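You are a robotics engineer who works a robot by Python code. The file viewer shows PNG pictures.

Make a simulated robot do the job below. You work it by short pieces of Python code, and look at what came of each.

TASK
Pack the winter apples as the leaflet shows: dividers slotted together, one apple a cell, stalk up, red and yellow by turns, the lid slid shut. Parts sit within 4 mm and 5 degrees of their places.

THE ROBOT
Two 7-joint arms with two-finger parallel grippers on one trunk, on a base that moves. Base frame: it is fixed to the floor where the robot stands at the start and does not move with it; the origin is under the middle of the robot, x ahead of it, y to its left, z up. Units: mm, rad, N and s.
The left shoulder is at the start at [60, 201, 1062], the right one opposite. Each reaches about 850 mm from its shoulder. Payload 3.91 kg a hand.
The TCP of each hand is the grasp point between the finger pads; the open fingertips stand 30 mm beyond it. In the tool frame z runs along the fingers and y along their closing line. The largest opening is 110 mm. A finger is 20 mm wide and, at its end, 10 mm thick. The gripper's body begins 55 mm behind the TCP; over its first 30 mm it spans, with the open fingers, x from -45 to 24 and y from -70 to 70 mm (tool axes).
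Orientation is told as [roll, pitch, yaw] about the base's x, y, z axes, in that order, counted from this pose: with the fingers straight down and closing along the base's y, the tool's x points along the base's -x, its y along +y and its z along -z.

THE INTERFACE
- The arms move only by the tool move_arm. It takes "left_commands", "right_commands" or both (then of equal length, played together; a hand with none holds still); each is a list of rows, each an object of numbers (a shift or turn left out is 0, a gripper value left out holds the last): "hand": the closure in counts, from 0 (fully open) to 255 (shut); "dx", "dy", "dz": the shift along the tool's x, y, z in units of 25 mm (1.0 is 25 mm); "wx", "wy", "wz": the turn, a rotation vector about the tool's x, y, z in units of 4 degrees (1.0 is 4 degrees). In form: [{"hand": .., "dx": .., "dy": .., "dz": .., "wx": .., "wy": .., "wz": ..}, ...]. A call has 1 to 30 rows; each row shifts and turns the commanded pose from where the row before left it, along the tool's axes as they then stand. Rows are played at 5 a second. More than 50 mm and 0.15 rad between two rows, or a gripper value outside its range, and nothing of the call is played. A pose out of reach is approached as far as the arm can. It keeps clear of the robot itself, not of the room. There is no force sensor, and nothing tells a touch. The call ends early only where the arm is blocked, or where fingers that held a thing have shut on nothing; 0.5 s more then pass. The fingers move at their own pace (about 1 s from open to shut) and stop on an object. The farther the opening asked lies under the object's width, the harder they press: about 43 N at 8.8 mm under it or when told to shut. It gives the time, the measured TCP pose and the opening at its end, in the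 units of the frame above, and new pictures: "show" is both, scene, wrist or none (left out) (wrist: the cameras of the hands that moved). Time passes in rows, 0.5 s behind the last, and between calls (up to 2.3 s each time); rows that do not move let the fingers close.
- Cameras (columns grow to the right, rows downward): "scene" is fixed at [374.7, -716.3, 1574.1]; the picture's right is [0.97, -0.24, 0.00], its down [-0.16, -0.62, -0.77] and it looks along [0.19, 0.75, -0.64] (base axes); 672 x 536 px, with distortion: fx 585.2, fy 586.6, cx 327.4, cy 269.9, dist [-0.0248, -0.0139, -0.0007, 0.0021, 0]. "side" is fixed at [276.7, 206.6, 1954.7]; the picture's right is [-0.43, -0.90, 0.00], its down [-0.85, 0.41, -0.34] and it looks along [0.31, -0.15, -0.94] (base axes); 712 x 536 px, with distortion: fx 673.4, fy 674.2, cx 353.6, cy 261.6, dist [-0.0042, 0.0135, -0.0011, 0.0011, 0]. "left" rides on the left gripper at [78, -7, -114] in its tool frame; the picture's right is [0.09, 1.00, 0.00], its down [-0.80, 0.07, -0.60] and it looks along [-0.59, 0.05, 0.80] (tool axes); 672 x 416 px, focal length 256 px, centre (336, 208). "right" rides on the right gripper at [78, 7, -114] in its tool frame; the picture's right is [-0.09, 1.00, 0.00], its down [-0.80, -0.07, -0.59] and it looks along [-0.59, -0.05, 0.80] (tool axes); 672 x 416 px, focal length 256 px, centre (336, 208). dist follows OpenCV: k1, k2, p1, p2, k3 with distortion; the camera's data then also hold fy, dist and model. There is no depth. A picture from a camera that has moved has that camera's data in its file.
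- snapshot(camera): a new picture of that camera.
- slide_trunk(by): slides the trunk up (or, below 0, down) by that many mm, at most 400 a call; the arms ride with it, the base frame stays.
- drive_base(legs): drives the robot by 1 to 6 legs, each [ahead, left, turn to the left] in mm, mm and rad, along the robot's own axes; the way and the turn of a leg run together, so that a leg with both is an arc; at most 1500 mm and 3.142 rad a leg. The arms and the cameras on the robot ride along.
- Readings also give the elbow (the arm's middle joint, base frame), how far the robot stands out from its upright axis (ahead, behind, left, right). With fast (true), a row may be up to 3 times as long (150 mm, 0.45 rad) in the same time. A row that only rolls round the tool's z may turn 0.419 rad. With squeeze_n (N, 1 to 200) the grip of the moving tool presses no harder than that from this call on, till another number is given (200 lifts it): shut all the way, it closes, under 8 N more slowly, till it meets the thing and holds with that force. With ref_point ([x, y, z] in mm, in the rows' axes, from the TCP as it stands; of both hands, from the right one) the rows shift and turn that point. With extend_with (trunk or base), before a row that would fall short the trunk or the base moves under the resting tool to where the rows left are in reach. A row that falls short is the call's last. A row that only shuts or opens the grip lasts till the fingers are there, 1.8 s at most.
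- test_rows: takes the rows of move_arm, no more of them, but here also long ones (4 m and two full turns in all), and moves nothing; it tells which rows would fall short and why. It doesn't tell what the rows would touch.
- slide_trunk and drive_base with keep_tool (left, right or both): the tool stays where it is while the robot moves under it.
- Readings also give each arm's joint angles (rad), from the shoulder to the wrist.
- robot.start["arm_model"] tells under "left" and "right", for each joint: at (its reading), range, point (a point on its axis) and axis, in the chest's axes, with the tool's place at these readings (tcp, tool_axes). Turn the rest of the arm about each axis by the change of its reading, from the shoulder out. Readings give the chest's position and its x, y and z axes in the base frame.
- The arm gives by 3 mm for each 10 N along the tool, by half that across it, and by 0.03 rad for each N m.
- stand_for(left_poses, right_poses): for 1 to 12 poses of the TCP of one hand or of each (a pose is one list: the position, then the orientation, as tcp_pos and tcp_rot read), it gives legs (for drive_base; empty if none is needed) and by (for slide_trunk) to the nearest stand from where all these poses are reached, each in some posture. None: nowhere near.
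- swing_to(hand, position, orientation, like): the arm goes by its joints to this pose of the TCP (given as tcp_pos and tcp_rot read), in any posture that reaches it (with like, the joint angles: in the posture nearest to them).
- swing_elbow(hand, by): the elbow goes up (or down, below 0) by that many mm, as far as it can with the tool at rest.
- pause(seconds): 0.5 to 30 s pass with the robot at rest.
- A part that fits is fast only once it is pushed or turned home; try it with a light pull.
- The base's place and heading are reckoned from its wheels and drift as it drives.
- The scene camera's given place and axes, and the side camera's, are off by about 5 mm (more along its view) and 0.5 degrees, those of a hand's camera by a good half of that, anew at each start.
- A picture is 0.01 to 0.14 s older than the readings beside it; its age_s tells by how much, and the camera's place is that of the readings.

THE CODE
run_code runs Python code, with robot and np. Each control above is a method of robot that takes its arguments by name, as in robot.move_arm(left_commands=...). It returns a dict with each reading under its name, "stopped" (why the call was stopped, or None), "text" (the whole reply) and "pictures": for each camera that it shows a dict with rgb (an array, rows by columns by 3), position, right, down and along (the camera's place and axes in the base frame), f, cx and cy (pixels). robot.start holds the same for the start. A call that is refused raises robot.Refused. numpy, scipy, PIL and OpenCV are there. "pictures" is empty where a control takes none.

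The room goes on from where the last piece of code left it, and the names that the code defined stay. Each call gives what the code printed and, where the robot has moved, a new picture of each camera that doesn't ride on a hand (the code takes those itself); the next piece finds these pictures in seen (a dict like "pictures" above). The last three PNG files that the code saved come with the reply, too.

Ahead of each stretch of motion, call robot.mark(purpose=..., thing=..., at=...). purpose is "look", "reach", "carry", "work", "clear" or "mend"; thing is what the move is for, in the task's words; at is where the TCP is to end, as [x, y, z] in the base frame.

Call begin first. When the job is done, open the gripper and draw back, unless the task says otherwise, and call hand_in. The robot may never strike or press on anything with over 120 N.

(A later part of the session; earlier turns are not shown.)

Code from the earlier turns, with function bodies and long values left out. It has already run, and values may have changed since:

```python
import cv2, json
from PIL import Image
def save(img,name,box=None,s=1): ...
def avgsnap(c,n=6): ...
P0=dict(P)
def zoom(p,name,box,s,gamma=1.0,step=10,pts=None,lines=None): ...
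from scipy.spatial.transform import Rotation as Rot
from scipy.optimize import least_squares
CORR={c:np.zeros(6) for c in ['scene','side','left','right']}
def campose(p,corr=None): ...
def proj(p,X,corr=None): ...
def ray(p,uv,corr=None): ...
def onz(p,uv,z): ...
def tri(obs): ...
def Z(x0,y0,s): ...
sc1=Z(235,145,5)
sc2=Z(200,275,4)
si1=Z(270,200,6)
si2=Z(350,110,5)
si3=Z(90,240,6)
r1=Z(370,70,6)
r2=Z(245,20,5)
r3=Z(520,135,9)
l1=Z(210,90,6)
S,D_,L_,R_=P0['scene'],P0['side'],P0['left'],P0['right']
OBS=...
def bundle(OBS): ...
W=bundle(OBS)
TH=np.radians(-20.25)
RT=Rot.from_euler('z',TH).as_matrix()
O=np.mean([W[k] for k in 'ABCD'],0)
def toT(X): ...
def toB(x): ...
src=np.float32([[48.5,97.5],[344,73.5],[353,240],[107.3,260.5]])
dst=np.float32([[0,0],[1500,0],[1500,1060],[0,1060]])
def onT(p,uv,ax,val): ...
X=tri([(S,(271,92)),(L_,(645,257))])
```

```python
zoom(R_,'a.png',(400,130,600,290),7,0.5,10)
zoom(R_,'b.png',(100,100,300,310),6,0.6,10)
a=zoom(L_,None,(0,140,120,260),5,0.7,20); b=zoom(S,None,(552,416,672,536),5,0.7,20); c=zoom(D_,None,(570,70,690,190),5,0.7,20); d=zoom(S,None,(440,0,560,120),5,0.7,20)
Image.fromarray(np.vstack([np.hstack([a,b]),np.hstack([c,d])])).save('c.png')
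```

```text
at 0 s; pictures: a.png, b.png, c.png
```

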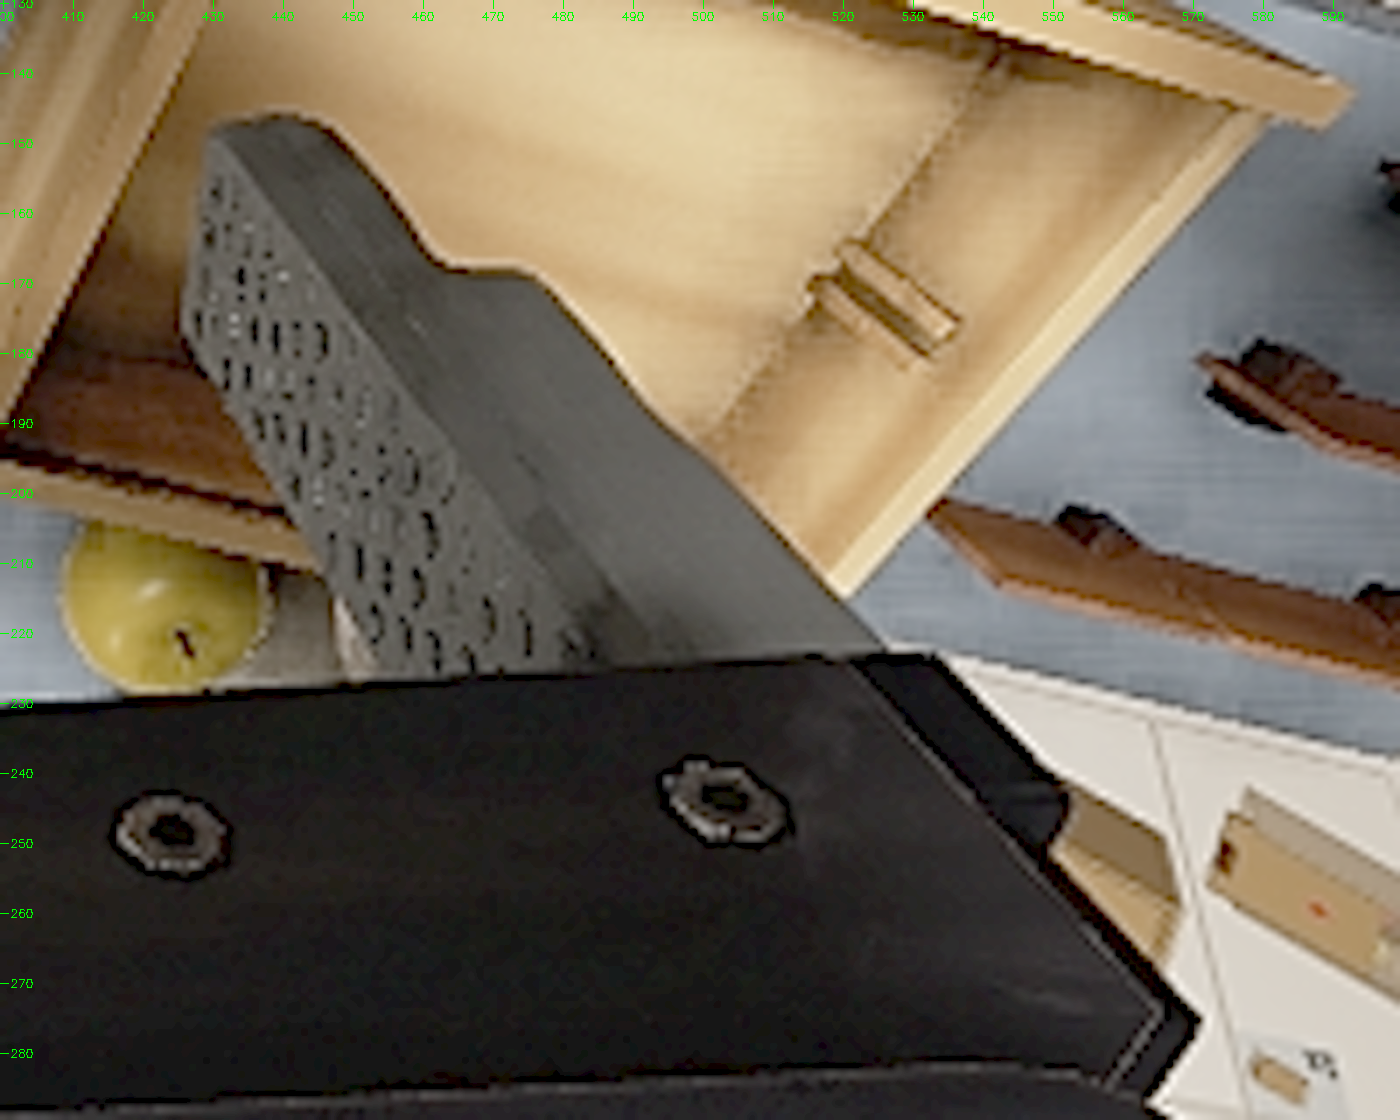

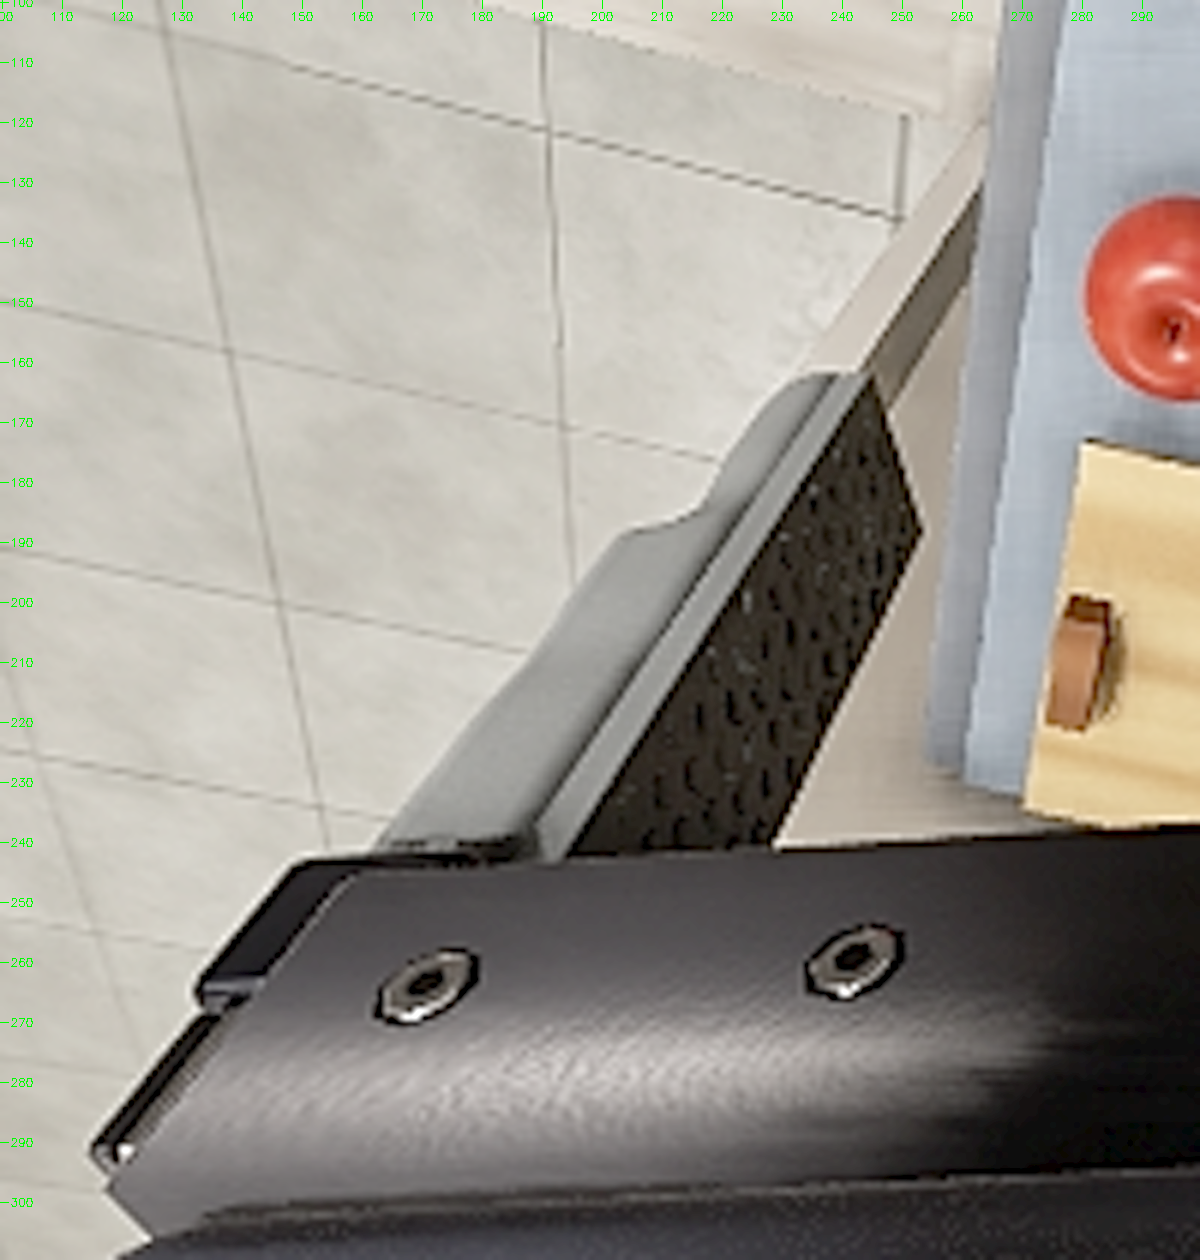

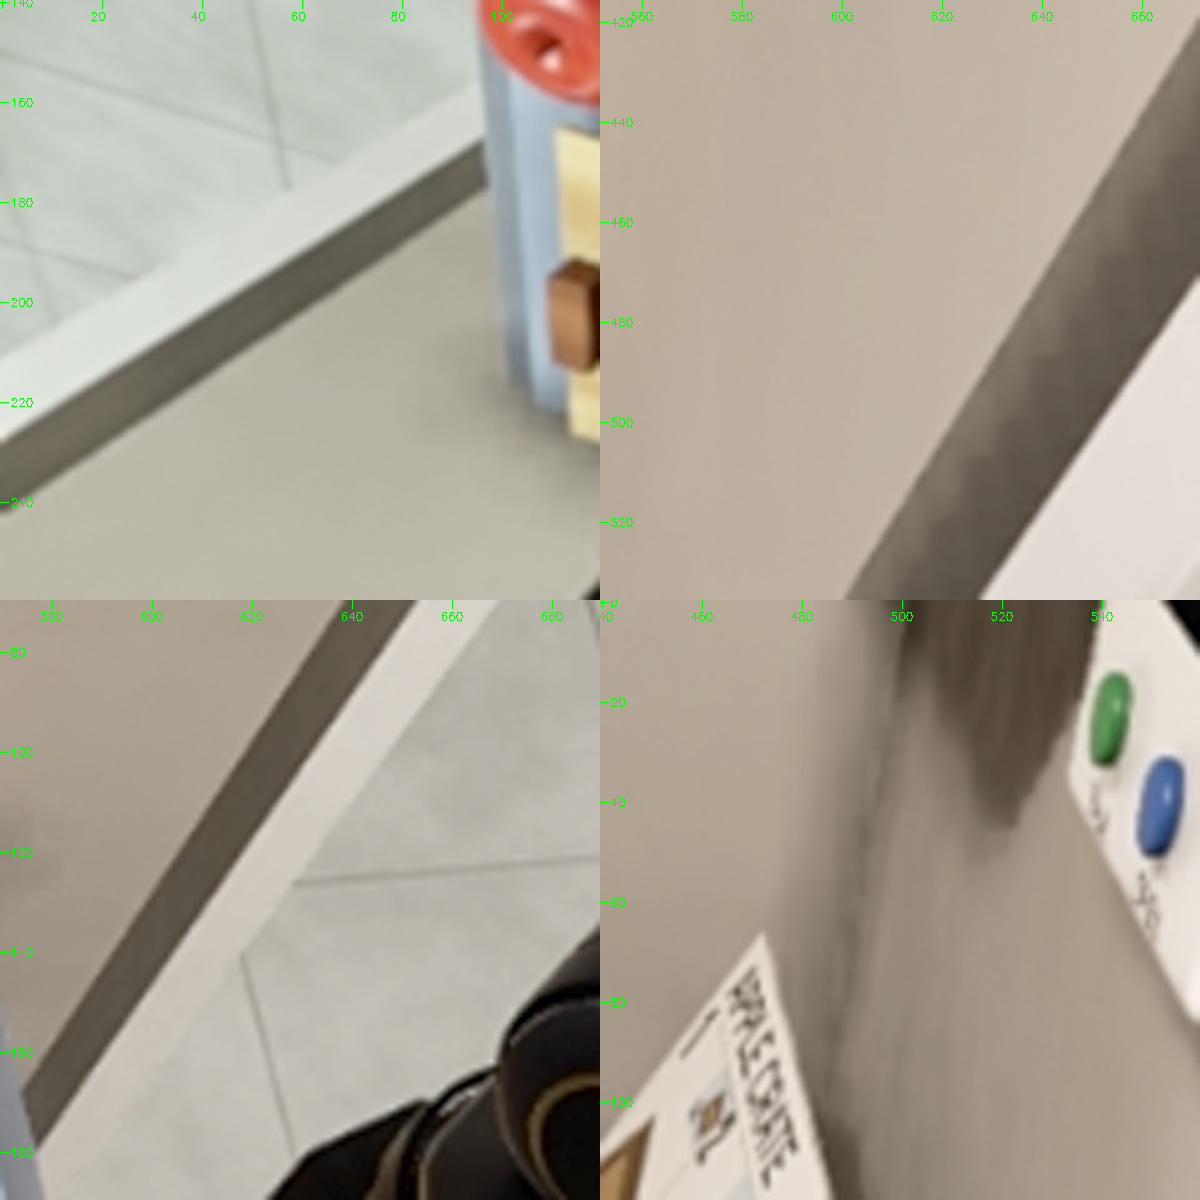

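```python
def vline(obs):
    A=np.zeros((2,2));b=np.zeros(2)
    for p,uv in obs:
        t,d=ray(p,uv); t=toT(t)[:2]; d=(d@RT)[:2]; d/=np.linalg.norm(d); M=np.eye(2)-np.outer(d,d); A+=M;b+=M@t
    return np.linalg.solve(A,b)
print('dark/light',vline([(L_,(96,167)),(L_,(0,228)),(S,(628.5,535)),(S,(671,472)),(D_,(577,179)),(D_,(652,70))]))
print('wall/dark',vline([(L_,(96,177)),(L_,(0,242)),(S,(601,535)),(S,(671,418)),(D_,(574,168)),(D_,(638,70))]))
print('corner',onT(S,(498,20),1,590),onT(S,(487,90),1,590))
R0=np.diag([-1.,1,-1])
def toolR(rpy): return Rot.from_euler('xyz',rpy).as_matrix()@R0
def rpy(R): return Rot.from_matrix(R@R0).as_euler('xyz')
st=robot.start
Rr=toolR(st['right_tcp_rot']); tr=np.array(st['right_tcp_pos'])
def intool(p,uv,R,t0,ax,val):
    t,d=ray(p,uv); t=(t-t0)@R; d=d@R
    return t+d*(val-t[ax])/d[ax]
f1=Z(400,130,7); f2=Z(100,100,6)
for q in [(212,130),(290,113),(335,130),(385,190),(440,268),(525,270),(600,348),(660,422),(720,470),(885,648),(570,630)]: print(intool(R_,f1(*q),Rr,tr,0,10))
print(intool(R_,f1(180,335),Rr,tr,0,-10))
for q in [(872,373),(815,373),(780,390),(735,450),(700,510),(622,537),(570,610),(535,665),(500,700),(378,848),(565,855)]: print(intool(R_,f2(*q),Rr,tr,0,10))
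print(intool(R_,f2(923,530),Rr,tr,0,-10))
# apple sizes
for n,p,w in [('R1',D_,198/5),('R2',D_,189/5),('Y1',D_,193/5),('Y2',D_,190/5),('Y3',D_,177/5),('R3',D_,172/5),('R1',S,186/4),('R2',S,184/4),('Y1',S,173/4),('Y2',S,174/4),('Y2',R_,166/5),('Y1',R_,187/5)]:
    R,t=campose(p); Q=(W[n]-t)@R
    print(n,p['cam'],(w*Q[2]/p['f']/np.sqrt(1+(Q[0]/Q[2])**2)).round(1))
for n,o in {'Y2 stalk':[(S,sc2(520,448)),(D_,si2(853,707)),(R_,r2(491,679))],'Y1 stalk':[(S,sc2(285,405)),(D_,si2(866,961)),(R_,r2(602,442))],
 'guideL top':[(S,sc1(440,457)),(R_,r1(990,642))],'guideR top':[(S,sc1(471,459)),(R_,r1(965,668))],'guideL bot':[(S,sc1(440,561)),(R_,r1(902,574))],'floor corner':[(S,sc1(283,547)),(R_,r1(1038,405))],'low wall':[(S,sc1(243,386)),(R_,r1(1272,455))]}.items():
    X=tri(o); print(n,toT(X),[np.linalg.norm(proj(p,X)-uv).round(1) for p,uv in o])
```

```text
dark/light [ 321.52 -497.32]
wall/dark [ 319.89 -471.35]
corner [ 325.83  590.   1189.39] [ 328.09  590.   1032.44]
[10.   58.26 31.34]
[10.   65.59 33.55]
[10.   68.02 29.42]
[10.   67.87 17.61]
[10.   67.03  4.41]
[10.   72.64  3.18]
[10.   72.78 -8.2 ]
[ 10.    72.25 -17.52]
[ 10.    73.12 -23.13]
[ 10.    73.01 -40.24]
[ 10.    57.92 -37.13]
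[-10.    57.84  30.98]
[ 10.   -56.21  32.71]
[ 10.   -62.7   33.83]
[ 10.   -65.3   30.32]
[ 10.   -65.39  17.52]
[ 10.   -64.48   6.14]
[ 10.   -70.16   2.27]
[ 10.   -69.68  -9.22]
[ 10.   -69.   -16.95]
[ 10.   -69.67 -21.37]
[ 10.   -70.17 -37.72]
[ 10.   -56.04 -39.64]
[-10.   -56.61  33.68]
R1 side 61.1
R2 side 61.0
Y1 side 61.0
Y2 side 61.7
Y3 side 60.5
R3 side 61.0
R1 scene 60.5
R2 scene 60.2
Y1 scene 62.2
Y2 scene 61.7
Y2 right 60.5
Y1 right 61.0
Y2 stalk [  44.12 -234.74  934.53] [np.float64(0.3), np.float64(0.1), np.float64(0.2)]
Y1 stalk [ -40.37 -223.5   933.72] [np.float64(0.3), np.float64(0.1), np.float64(0.4)]
guideL top [ -5.25 116.68 931.63] [np.float64(0.5), np.float64(0.6)]
guideR top [  5.75 119.   929.12] [np.float64(0.9), np.float64(0.9)]
guideL bot [ -5.07 116.95 883.84] [np.float64(0.1), np.float64(0.1)]
floor corner [-65.44 116.59 886.13] [np.float64(0.1), np.float64(0.1)]
low wall [-79.84 129.13 950.69] [np.float64(0.1), np.float64(0.1)]
at 0 s; pictures: none, as the robot has not moved
```

```python
print('slipper',onT(L_,(232,62),2,20),onT(L_,(287,92),2,20),onT(L_,(262,66),2,20))
def ortho(p,z,ur,vr,s=1.0):
    us=np.arange(ur[1],ur[0],-1/s); vs=np.arange(vr[1],vr[0],-1/s)
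    V,U=np.meshgrid(vs,us); X=toB(np.stack([U.ravel(),V.ravel(),np.full(U.size,z)],1))
    uv=proj(p,X).astype(np.float32).reshape(U.shape+(2,))
    R,t=campose(p); uv[(((X-t)@R)[:,2]<10).reshape(U.shape)]=-10
    return cv2.remap(p['rgb'],uv[...,0],uv[...,1],cv2.INTER_CUBIC)
ims=[]
for p in (S,D_,L_,R_):
    im=np.ascontiguousarray(ortho(p,0,(-800,400),(-700,700),0.5))
    im=(255*(im/255.)**0.6).astype(np.uint8)
    for u in range(-800,401,200): cv2.line(im,(0,(400-u)//2),(700,(400-u)//2),(0,255,0),1); cv2.putText(im,str(u),(2,(400-u)//2-2),0,.4,(0,255,0))
    for v in range(-600,601,200): cv2.line(im,((700-v)//2,0),((700-v)//2,600),(0,255,0),1); cv2.putText(im,str(v),((700-v)//2,12),0,.4,(0,255,0))
    ims.append(im)
Image.fromarray(np.vstack([np.hstack(ims[:2]),np.hstack(ims[2:])])).save('a.png')
# base outline
for z in (150,200,250,300): print(z,[onz(S,q,z).round() for q in [(87,471),(150,454),(175,462),(189,480),(203,535)]],[onz(D_,q,z).round() for q in [(472,461),(497,455.5),(525,463),(545,482)]])
AM=robot.start['arm_model']
def fk(h,q,full=False):
    m=AM[h]; R=np.eye(3); t=np.zeros(3); pts=[]
    for i in range(7):
        a=np.array(m['axis'][i]); a/=np.linalg.norm(a); p=np.array(m['point'][i]); pts.append(R@p+t)
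        Ri=Rot.from_rotvec(a*(q[i]-m['at'][i])).as_matrix()
        t=t+R@(p-Ri@p); R=R@Ri
    Ta=np.array(m['tool_axes']).T
    o=(R@np.array(m['tcp'])+t,R@Ta)
    return o+(pts,) if full else o
def RTool(yawT,tilt=None):
    R=Rot.from_euler('z',np.radians(yawT)).as_matrix()@R0
    if tilt is not None: R=Rot.from_rotvec(np.radians(tilt)).as_matrix()@R
    return RT@R
def pose6(x,yawT,tilt=None): return [float(a) for a in list(toB(x))+list(rpy(RTool(yawT,tilt)))]
LP=[pose6([66,326,930],90),pose6([0,0,940],90),pose6([0,41,940],0),pose6([0,-41,940],0),pose6([-64,336,930],90)]
RP=[pose6([271,-35,925],0),pose6([218,-325,922],0),pose6([0,395,990],180),pose6([0,125,990],180),pose6([41,82,935],45),pose6([-51,-325,925],0),pose6([-41,-82,935],-45)]
print(robot.stand_for(left_poses=LP,right_poses=RP)['text'])
```

```text
slipper [  86.49 -401.58   20.  ] [ 100.54 -137.83   20.  ] [  44.48 -275.6    20.  ]
150 [array([-51., 294., 150.]), array([119., 307., 150.]), array([186., 265., 150.]), array([219., 200., 150.]), array([242.,  39., 150.])] [array([ 235., -119.,  150.]), array([ 218., -184.,  150.]), array([ 171., -239.,  150.]), array([ 108., -261.,  150.])]
200 [array([-36., 259., 200.]), array([128., 271., 200.]), array([192., 230., 200.]), array([224., 168., 200.]), array([246.,  13., 200.])] [array([ 236., -110.,  200.]), array([ 220., -173.,  200.]), array([ 174., -227.,  200.]), array([ 113., -248.,  200.])]
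250 [array([-21., 223., 250.]), array([137., 236., 250.]), array([199., 196., 250.]), array([230., 136., 250.]), array([251., -14., 250.])] [array([ 237., -101.,  250.]), array([ 221., -162.,  250.]), array([ 176., -214.,  250.]), array([ 117., -235.,  250.])]
300 [array([ -6., 188., 300.]), array([146., 200., 300.]), array([205., 162., 300.]), array([235., 104., 300.]), array([255., -40., 300.])] [array([238., -92., 300.]), array([ 223., -151.,  300.]), array([ 179., -202.,  300.]), array([ 122., -222.,  300.])]
legs: [[375.0, 300.0, 0.0], [0.0, 0.0, -0.262]]
by: -100.0
at 0 s; pictures: scene, side, a.png
```

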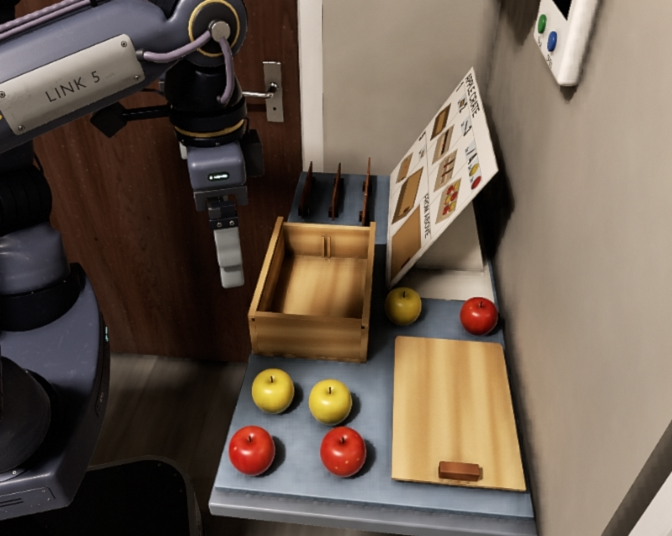

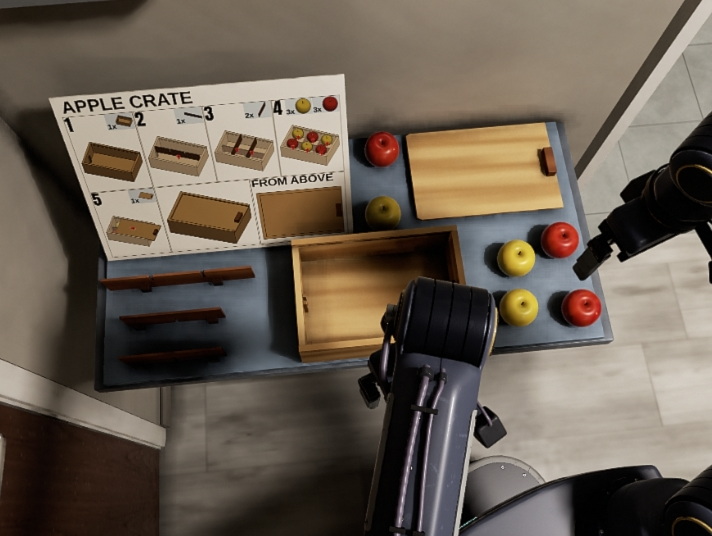

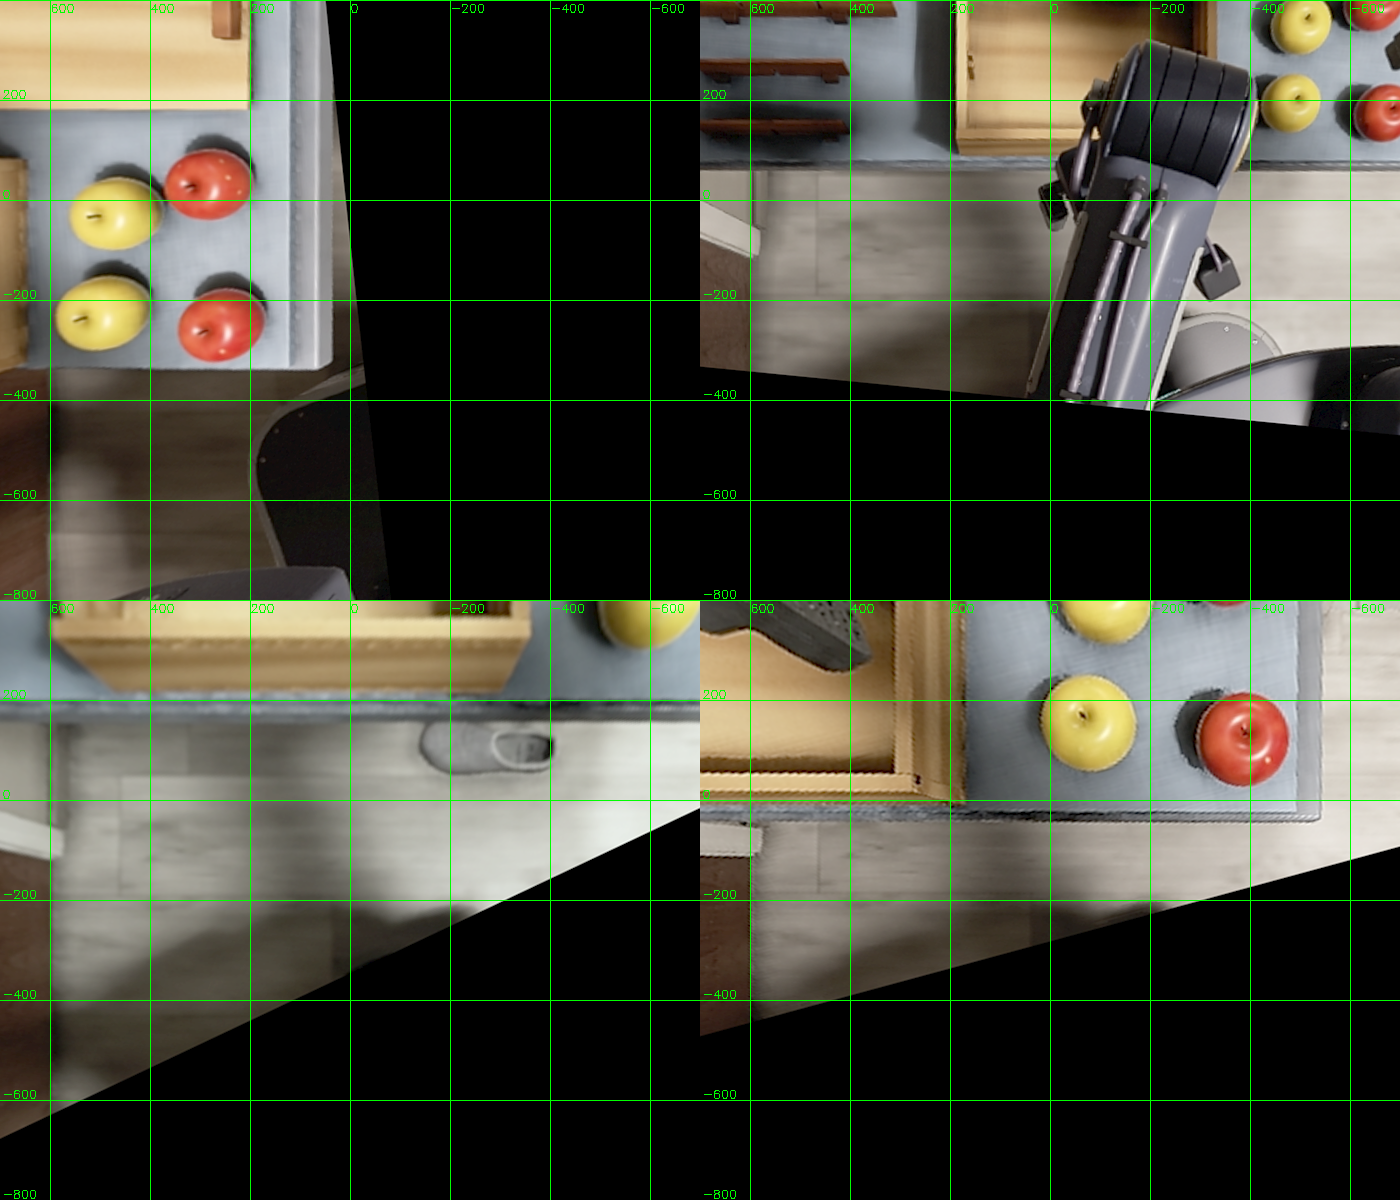

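```python
def stand_pose(p6,stand):
    # express a base-frame pose as seen from a robot at stand (u,v,heading in table axes), for testing from the present place
    u,v,h=stand; c=toB([u,v,0]); a=np.radians(h)+TH; Rz=Rot.from_euler('z',a).as_matrix()
    return [float(x) for x in list(Rz.T@(np.array(p6[:3])-c))+list(rpy(Rz.T@toolR(p6[3:])))]
for stand in [(-390,30,20.25),(-370,80,10),(-370,100,0)]:
    print(stand)
    for h,PP in (('left',LP),('right',RP)):
        for p in PP:
            r=robot.stand_for(**{h+'_poses':[stand_pose(p,stand)]})
            print('  ',h,toT(p[:3]),r.get('legs'),r.get('by'))
```

```text
(-390, 30, 20.25)
   left [ 66. 326. 930.] [] 0.0
   left [  0.   0. 940.] [] 0.0
   left [  0.  41. 940.] [] 0.0
   left [ -0. -41. 940.] [] 0.0
   left [-64. 336. 930.] [] 0.0
   right [271. -35. 925.] [[75.0, 0.0, 0.0]] 0.0
   right [ 218. -325.  922.] [] 0.0
   right [  0. 395. 990.] [[0.0, 150.0, 0.0]] 0.0
   right [  0. 125. 990.] [] 0.0
   right [ 41.  82. 935.] [] 0.0
   right [ -51. -325.  925.] [] 0.0
   right [-41. -82. 935.] [] 0.0
(-370, 80, 10)
   left [ 66. 326. 930.] [] 0.0
   left [  0.   0. 940.] [] 0.0
   left [  0.  41. 940.] [] 0.0
   left [ -0. -41. 940.] [] 0.0
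   left [-64. 336. 930.] [] 0.0
   right [271. -35. 925.] [[75.0, 0.0, 0.0]] 0.0
   right [ 218. -325.  922.] [[0.0, -75.0, 0.0]] 0.0
   right [  0. 395. 990.] [[150.0, 75.0, 0.0]] 0.0
   right [  0. 125. 990.] [[0.0, 75.0, 0.0]] 0.0
   right [ 41.  82. 935.] [] 0.0
   right [ -51. -325.  925.] [] 0.0
   right [-41. -82. 935.] [] 0.0
(-370, 100, 0)
   left [ 66. 326. 930.] [] 0.0
   left [  0.   0. 940.] [] 0.0
   left [  0.  41. 940.] [] 0.0
   left [ -0. -41. 940.] [] 0.0
   left [-64. 336. 930.] [] 0.0
   right [271. -35. 925.] [[75.0, 0.0, 0.0]] 0.0
   right [ 218. -325.  922.] [[75.0, 0.0, 0.0]] 0.0
   right [  0. 395. 990.] [[75.0, 75.0, 0.0]] 0.0
   right [  0. 125. 990.] [[75.0, 0.0, 0.0]] 0.0
   right [ 41.  82. 935.] [] 0.0
   right [ -51. -325.  925.] [] 0.0
   right [-41. -82. 935.] [] 0.0
at 0 s; pictures: scene, side
```

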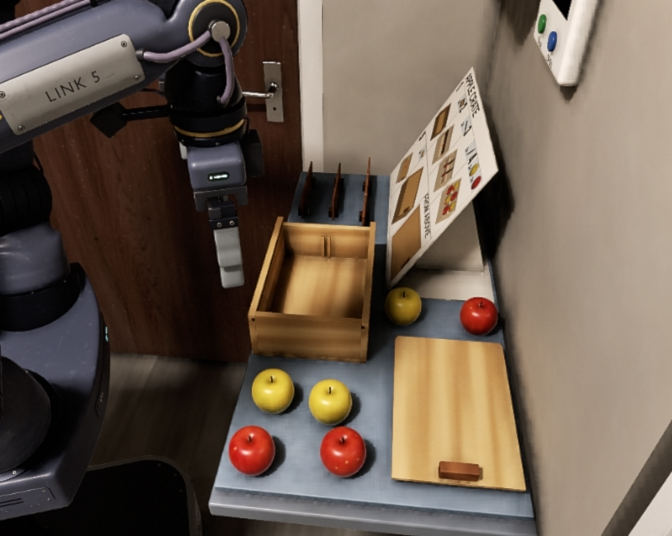

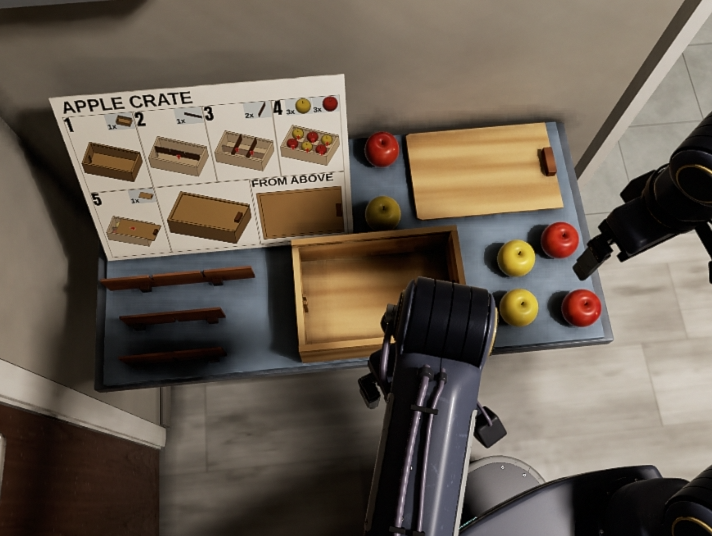

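```python
def rowto(t0,Ra,t1,Rb):
    d=Ra.T@(np.asarray(t1)-t0)/25; w=np.degrees(Rot.from_matrix(Ra.T@Rb).as_rotvec())/4
    return dict(dx=float(d[0]),dy=float(d[1]),dz=float(d[2]),wx=float(w[0]),wy=float(w[1]),wz=float(w[2]))
for tgt in [(598,-290,925),(660,-290,925),(690,-290,925),(720,-290,925)]:
    r=robot.test_rows(right_commands=[rowto(tr,Rr,tgt,RTool(-20))])
    print(tgt,r['text'])
print({k:v for k,v in r.items() if k!='text'})
```

```text
(598, -290, 925) every row is in reach
(660, -290, 925) every row is in reach
(690, -290, 925) every row is in reach
(720, -290, 925) right hand would fall short: row 1 (row 1: joint 4 at its end (1 is at the shoulder); short by 27.0 mm and 0.035 rad; no clear posture reaches the last pose from here; it does with the base 100.0 mm ahead and 0.0 to the left; it does with the tool turned by [0.052, -0.524, 0.0] rad about the base axes; with extend_with the robot looks for a place from which the rows are in reach)
{'stopped': None, 'right hand would fall short': 'row 1 (row 1: joint 4 at its end (1 is at the shoulder); short by 27.0 mm and 0.035 rad; no clear posture reaches the last pose from here; it does with the base 100.0 mm ahead and 0.0 to the left; it does with the tool turned by [0.052, -0.524, 0.0] rad about the base axes; with extend_with the robot looks for a place from which the rows are in reach)', 'pictures': {}}
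at 0 s; pictures: scene, side
```

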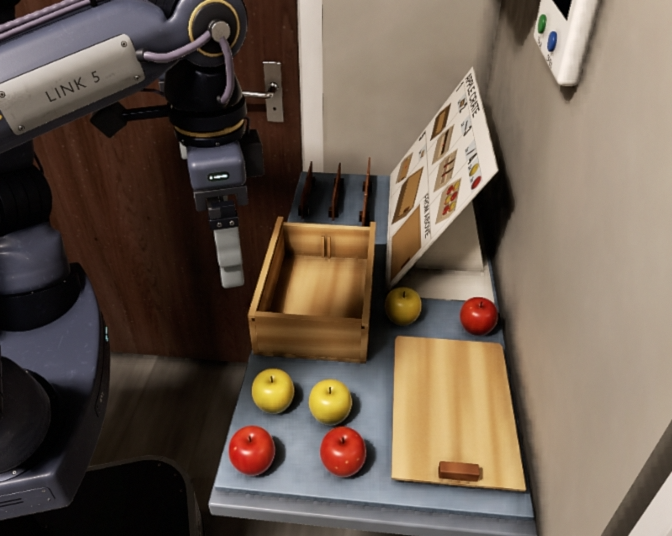

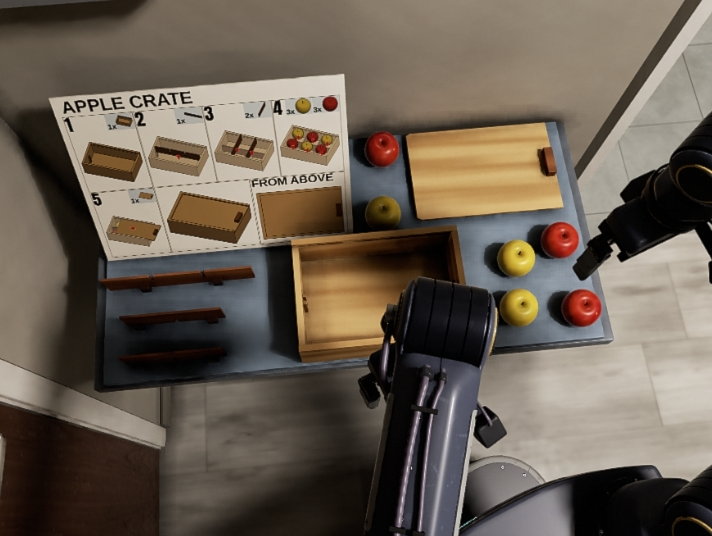

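```python
robot.mark(purpose='reach',thing='long divider',at=[555,292,1218])
r=robot.drive_base(legs=[[186,213,0]])
print(r['text']); LAST=r
def shots(cams,n=4):
    o={}
    for c in cams:
        rs=[robot.snapshot(camera=c) for i in range(n)]
        p=dict(rs[-1]['pictures'][c]); p['rgb']=np.mean([q['pictures'][c]['rgb'].astype(float) for q in rs],0).round().astype(np.uint8); p['cam']=c
        p['rd']={k:v for k,v in rs[-1].items() if k not in('pictures','text')}
        o[c]=p
    return o
P1=shots(['scene','side','left','right'])
print(P1['left']['rd'])
save(P1['left']['rgb'],'a.png',None,2); save(P1['right']['rgb'],'b.png',None,2)
```

```text
clock: 2.3
left_tcp_pos: [552.1, 291.8, 1219.0]
left_tcp_rot: [0.0, 0.002, -0.002]
left_opening: 110.1
left_joint angles: [-0.7, 0.234, -0.052, 1.435, -0.267, 1.686, 0.646]
left_elbow: [303.3, 479.6, 1388.1]
right_tcp_pos: [576.3, 2.3, 1227.7]
right_tcp_rot: [0.0, 0.0, -0.006]
right_opening: 110.1
right_joint angles: [-0.065, 0.129, 0.326, 1.396, -0.368, 1.751, 0.349]
right_elbow: [285.9, -99.6, 1379.4]
trunk travel left (down, up): [-506.0, 84.0]
robot x, y, heading: [181.0, 214.3, 0.002]
stands out: [442.0, 287.0, 343.0, 388.0]
chest position: [185.3, 212.4, 1060.6]
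chest axes: [[1.0, -0.0022, -0.0015], [0.0022, 1.0, 0.0001], [0.0015, -0.0002, 1.0]]
{'stopped': None, 'taken': ''}
at 2 s; pictures: scene, side, a.png, b.png
```

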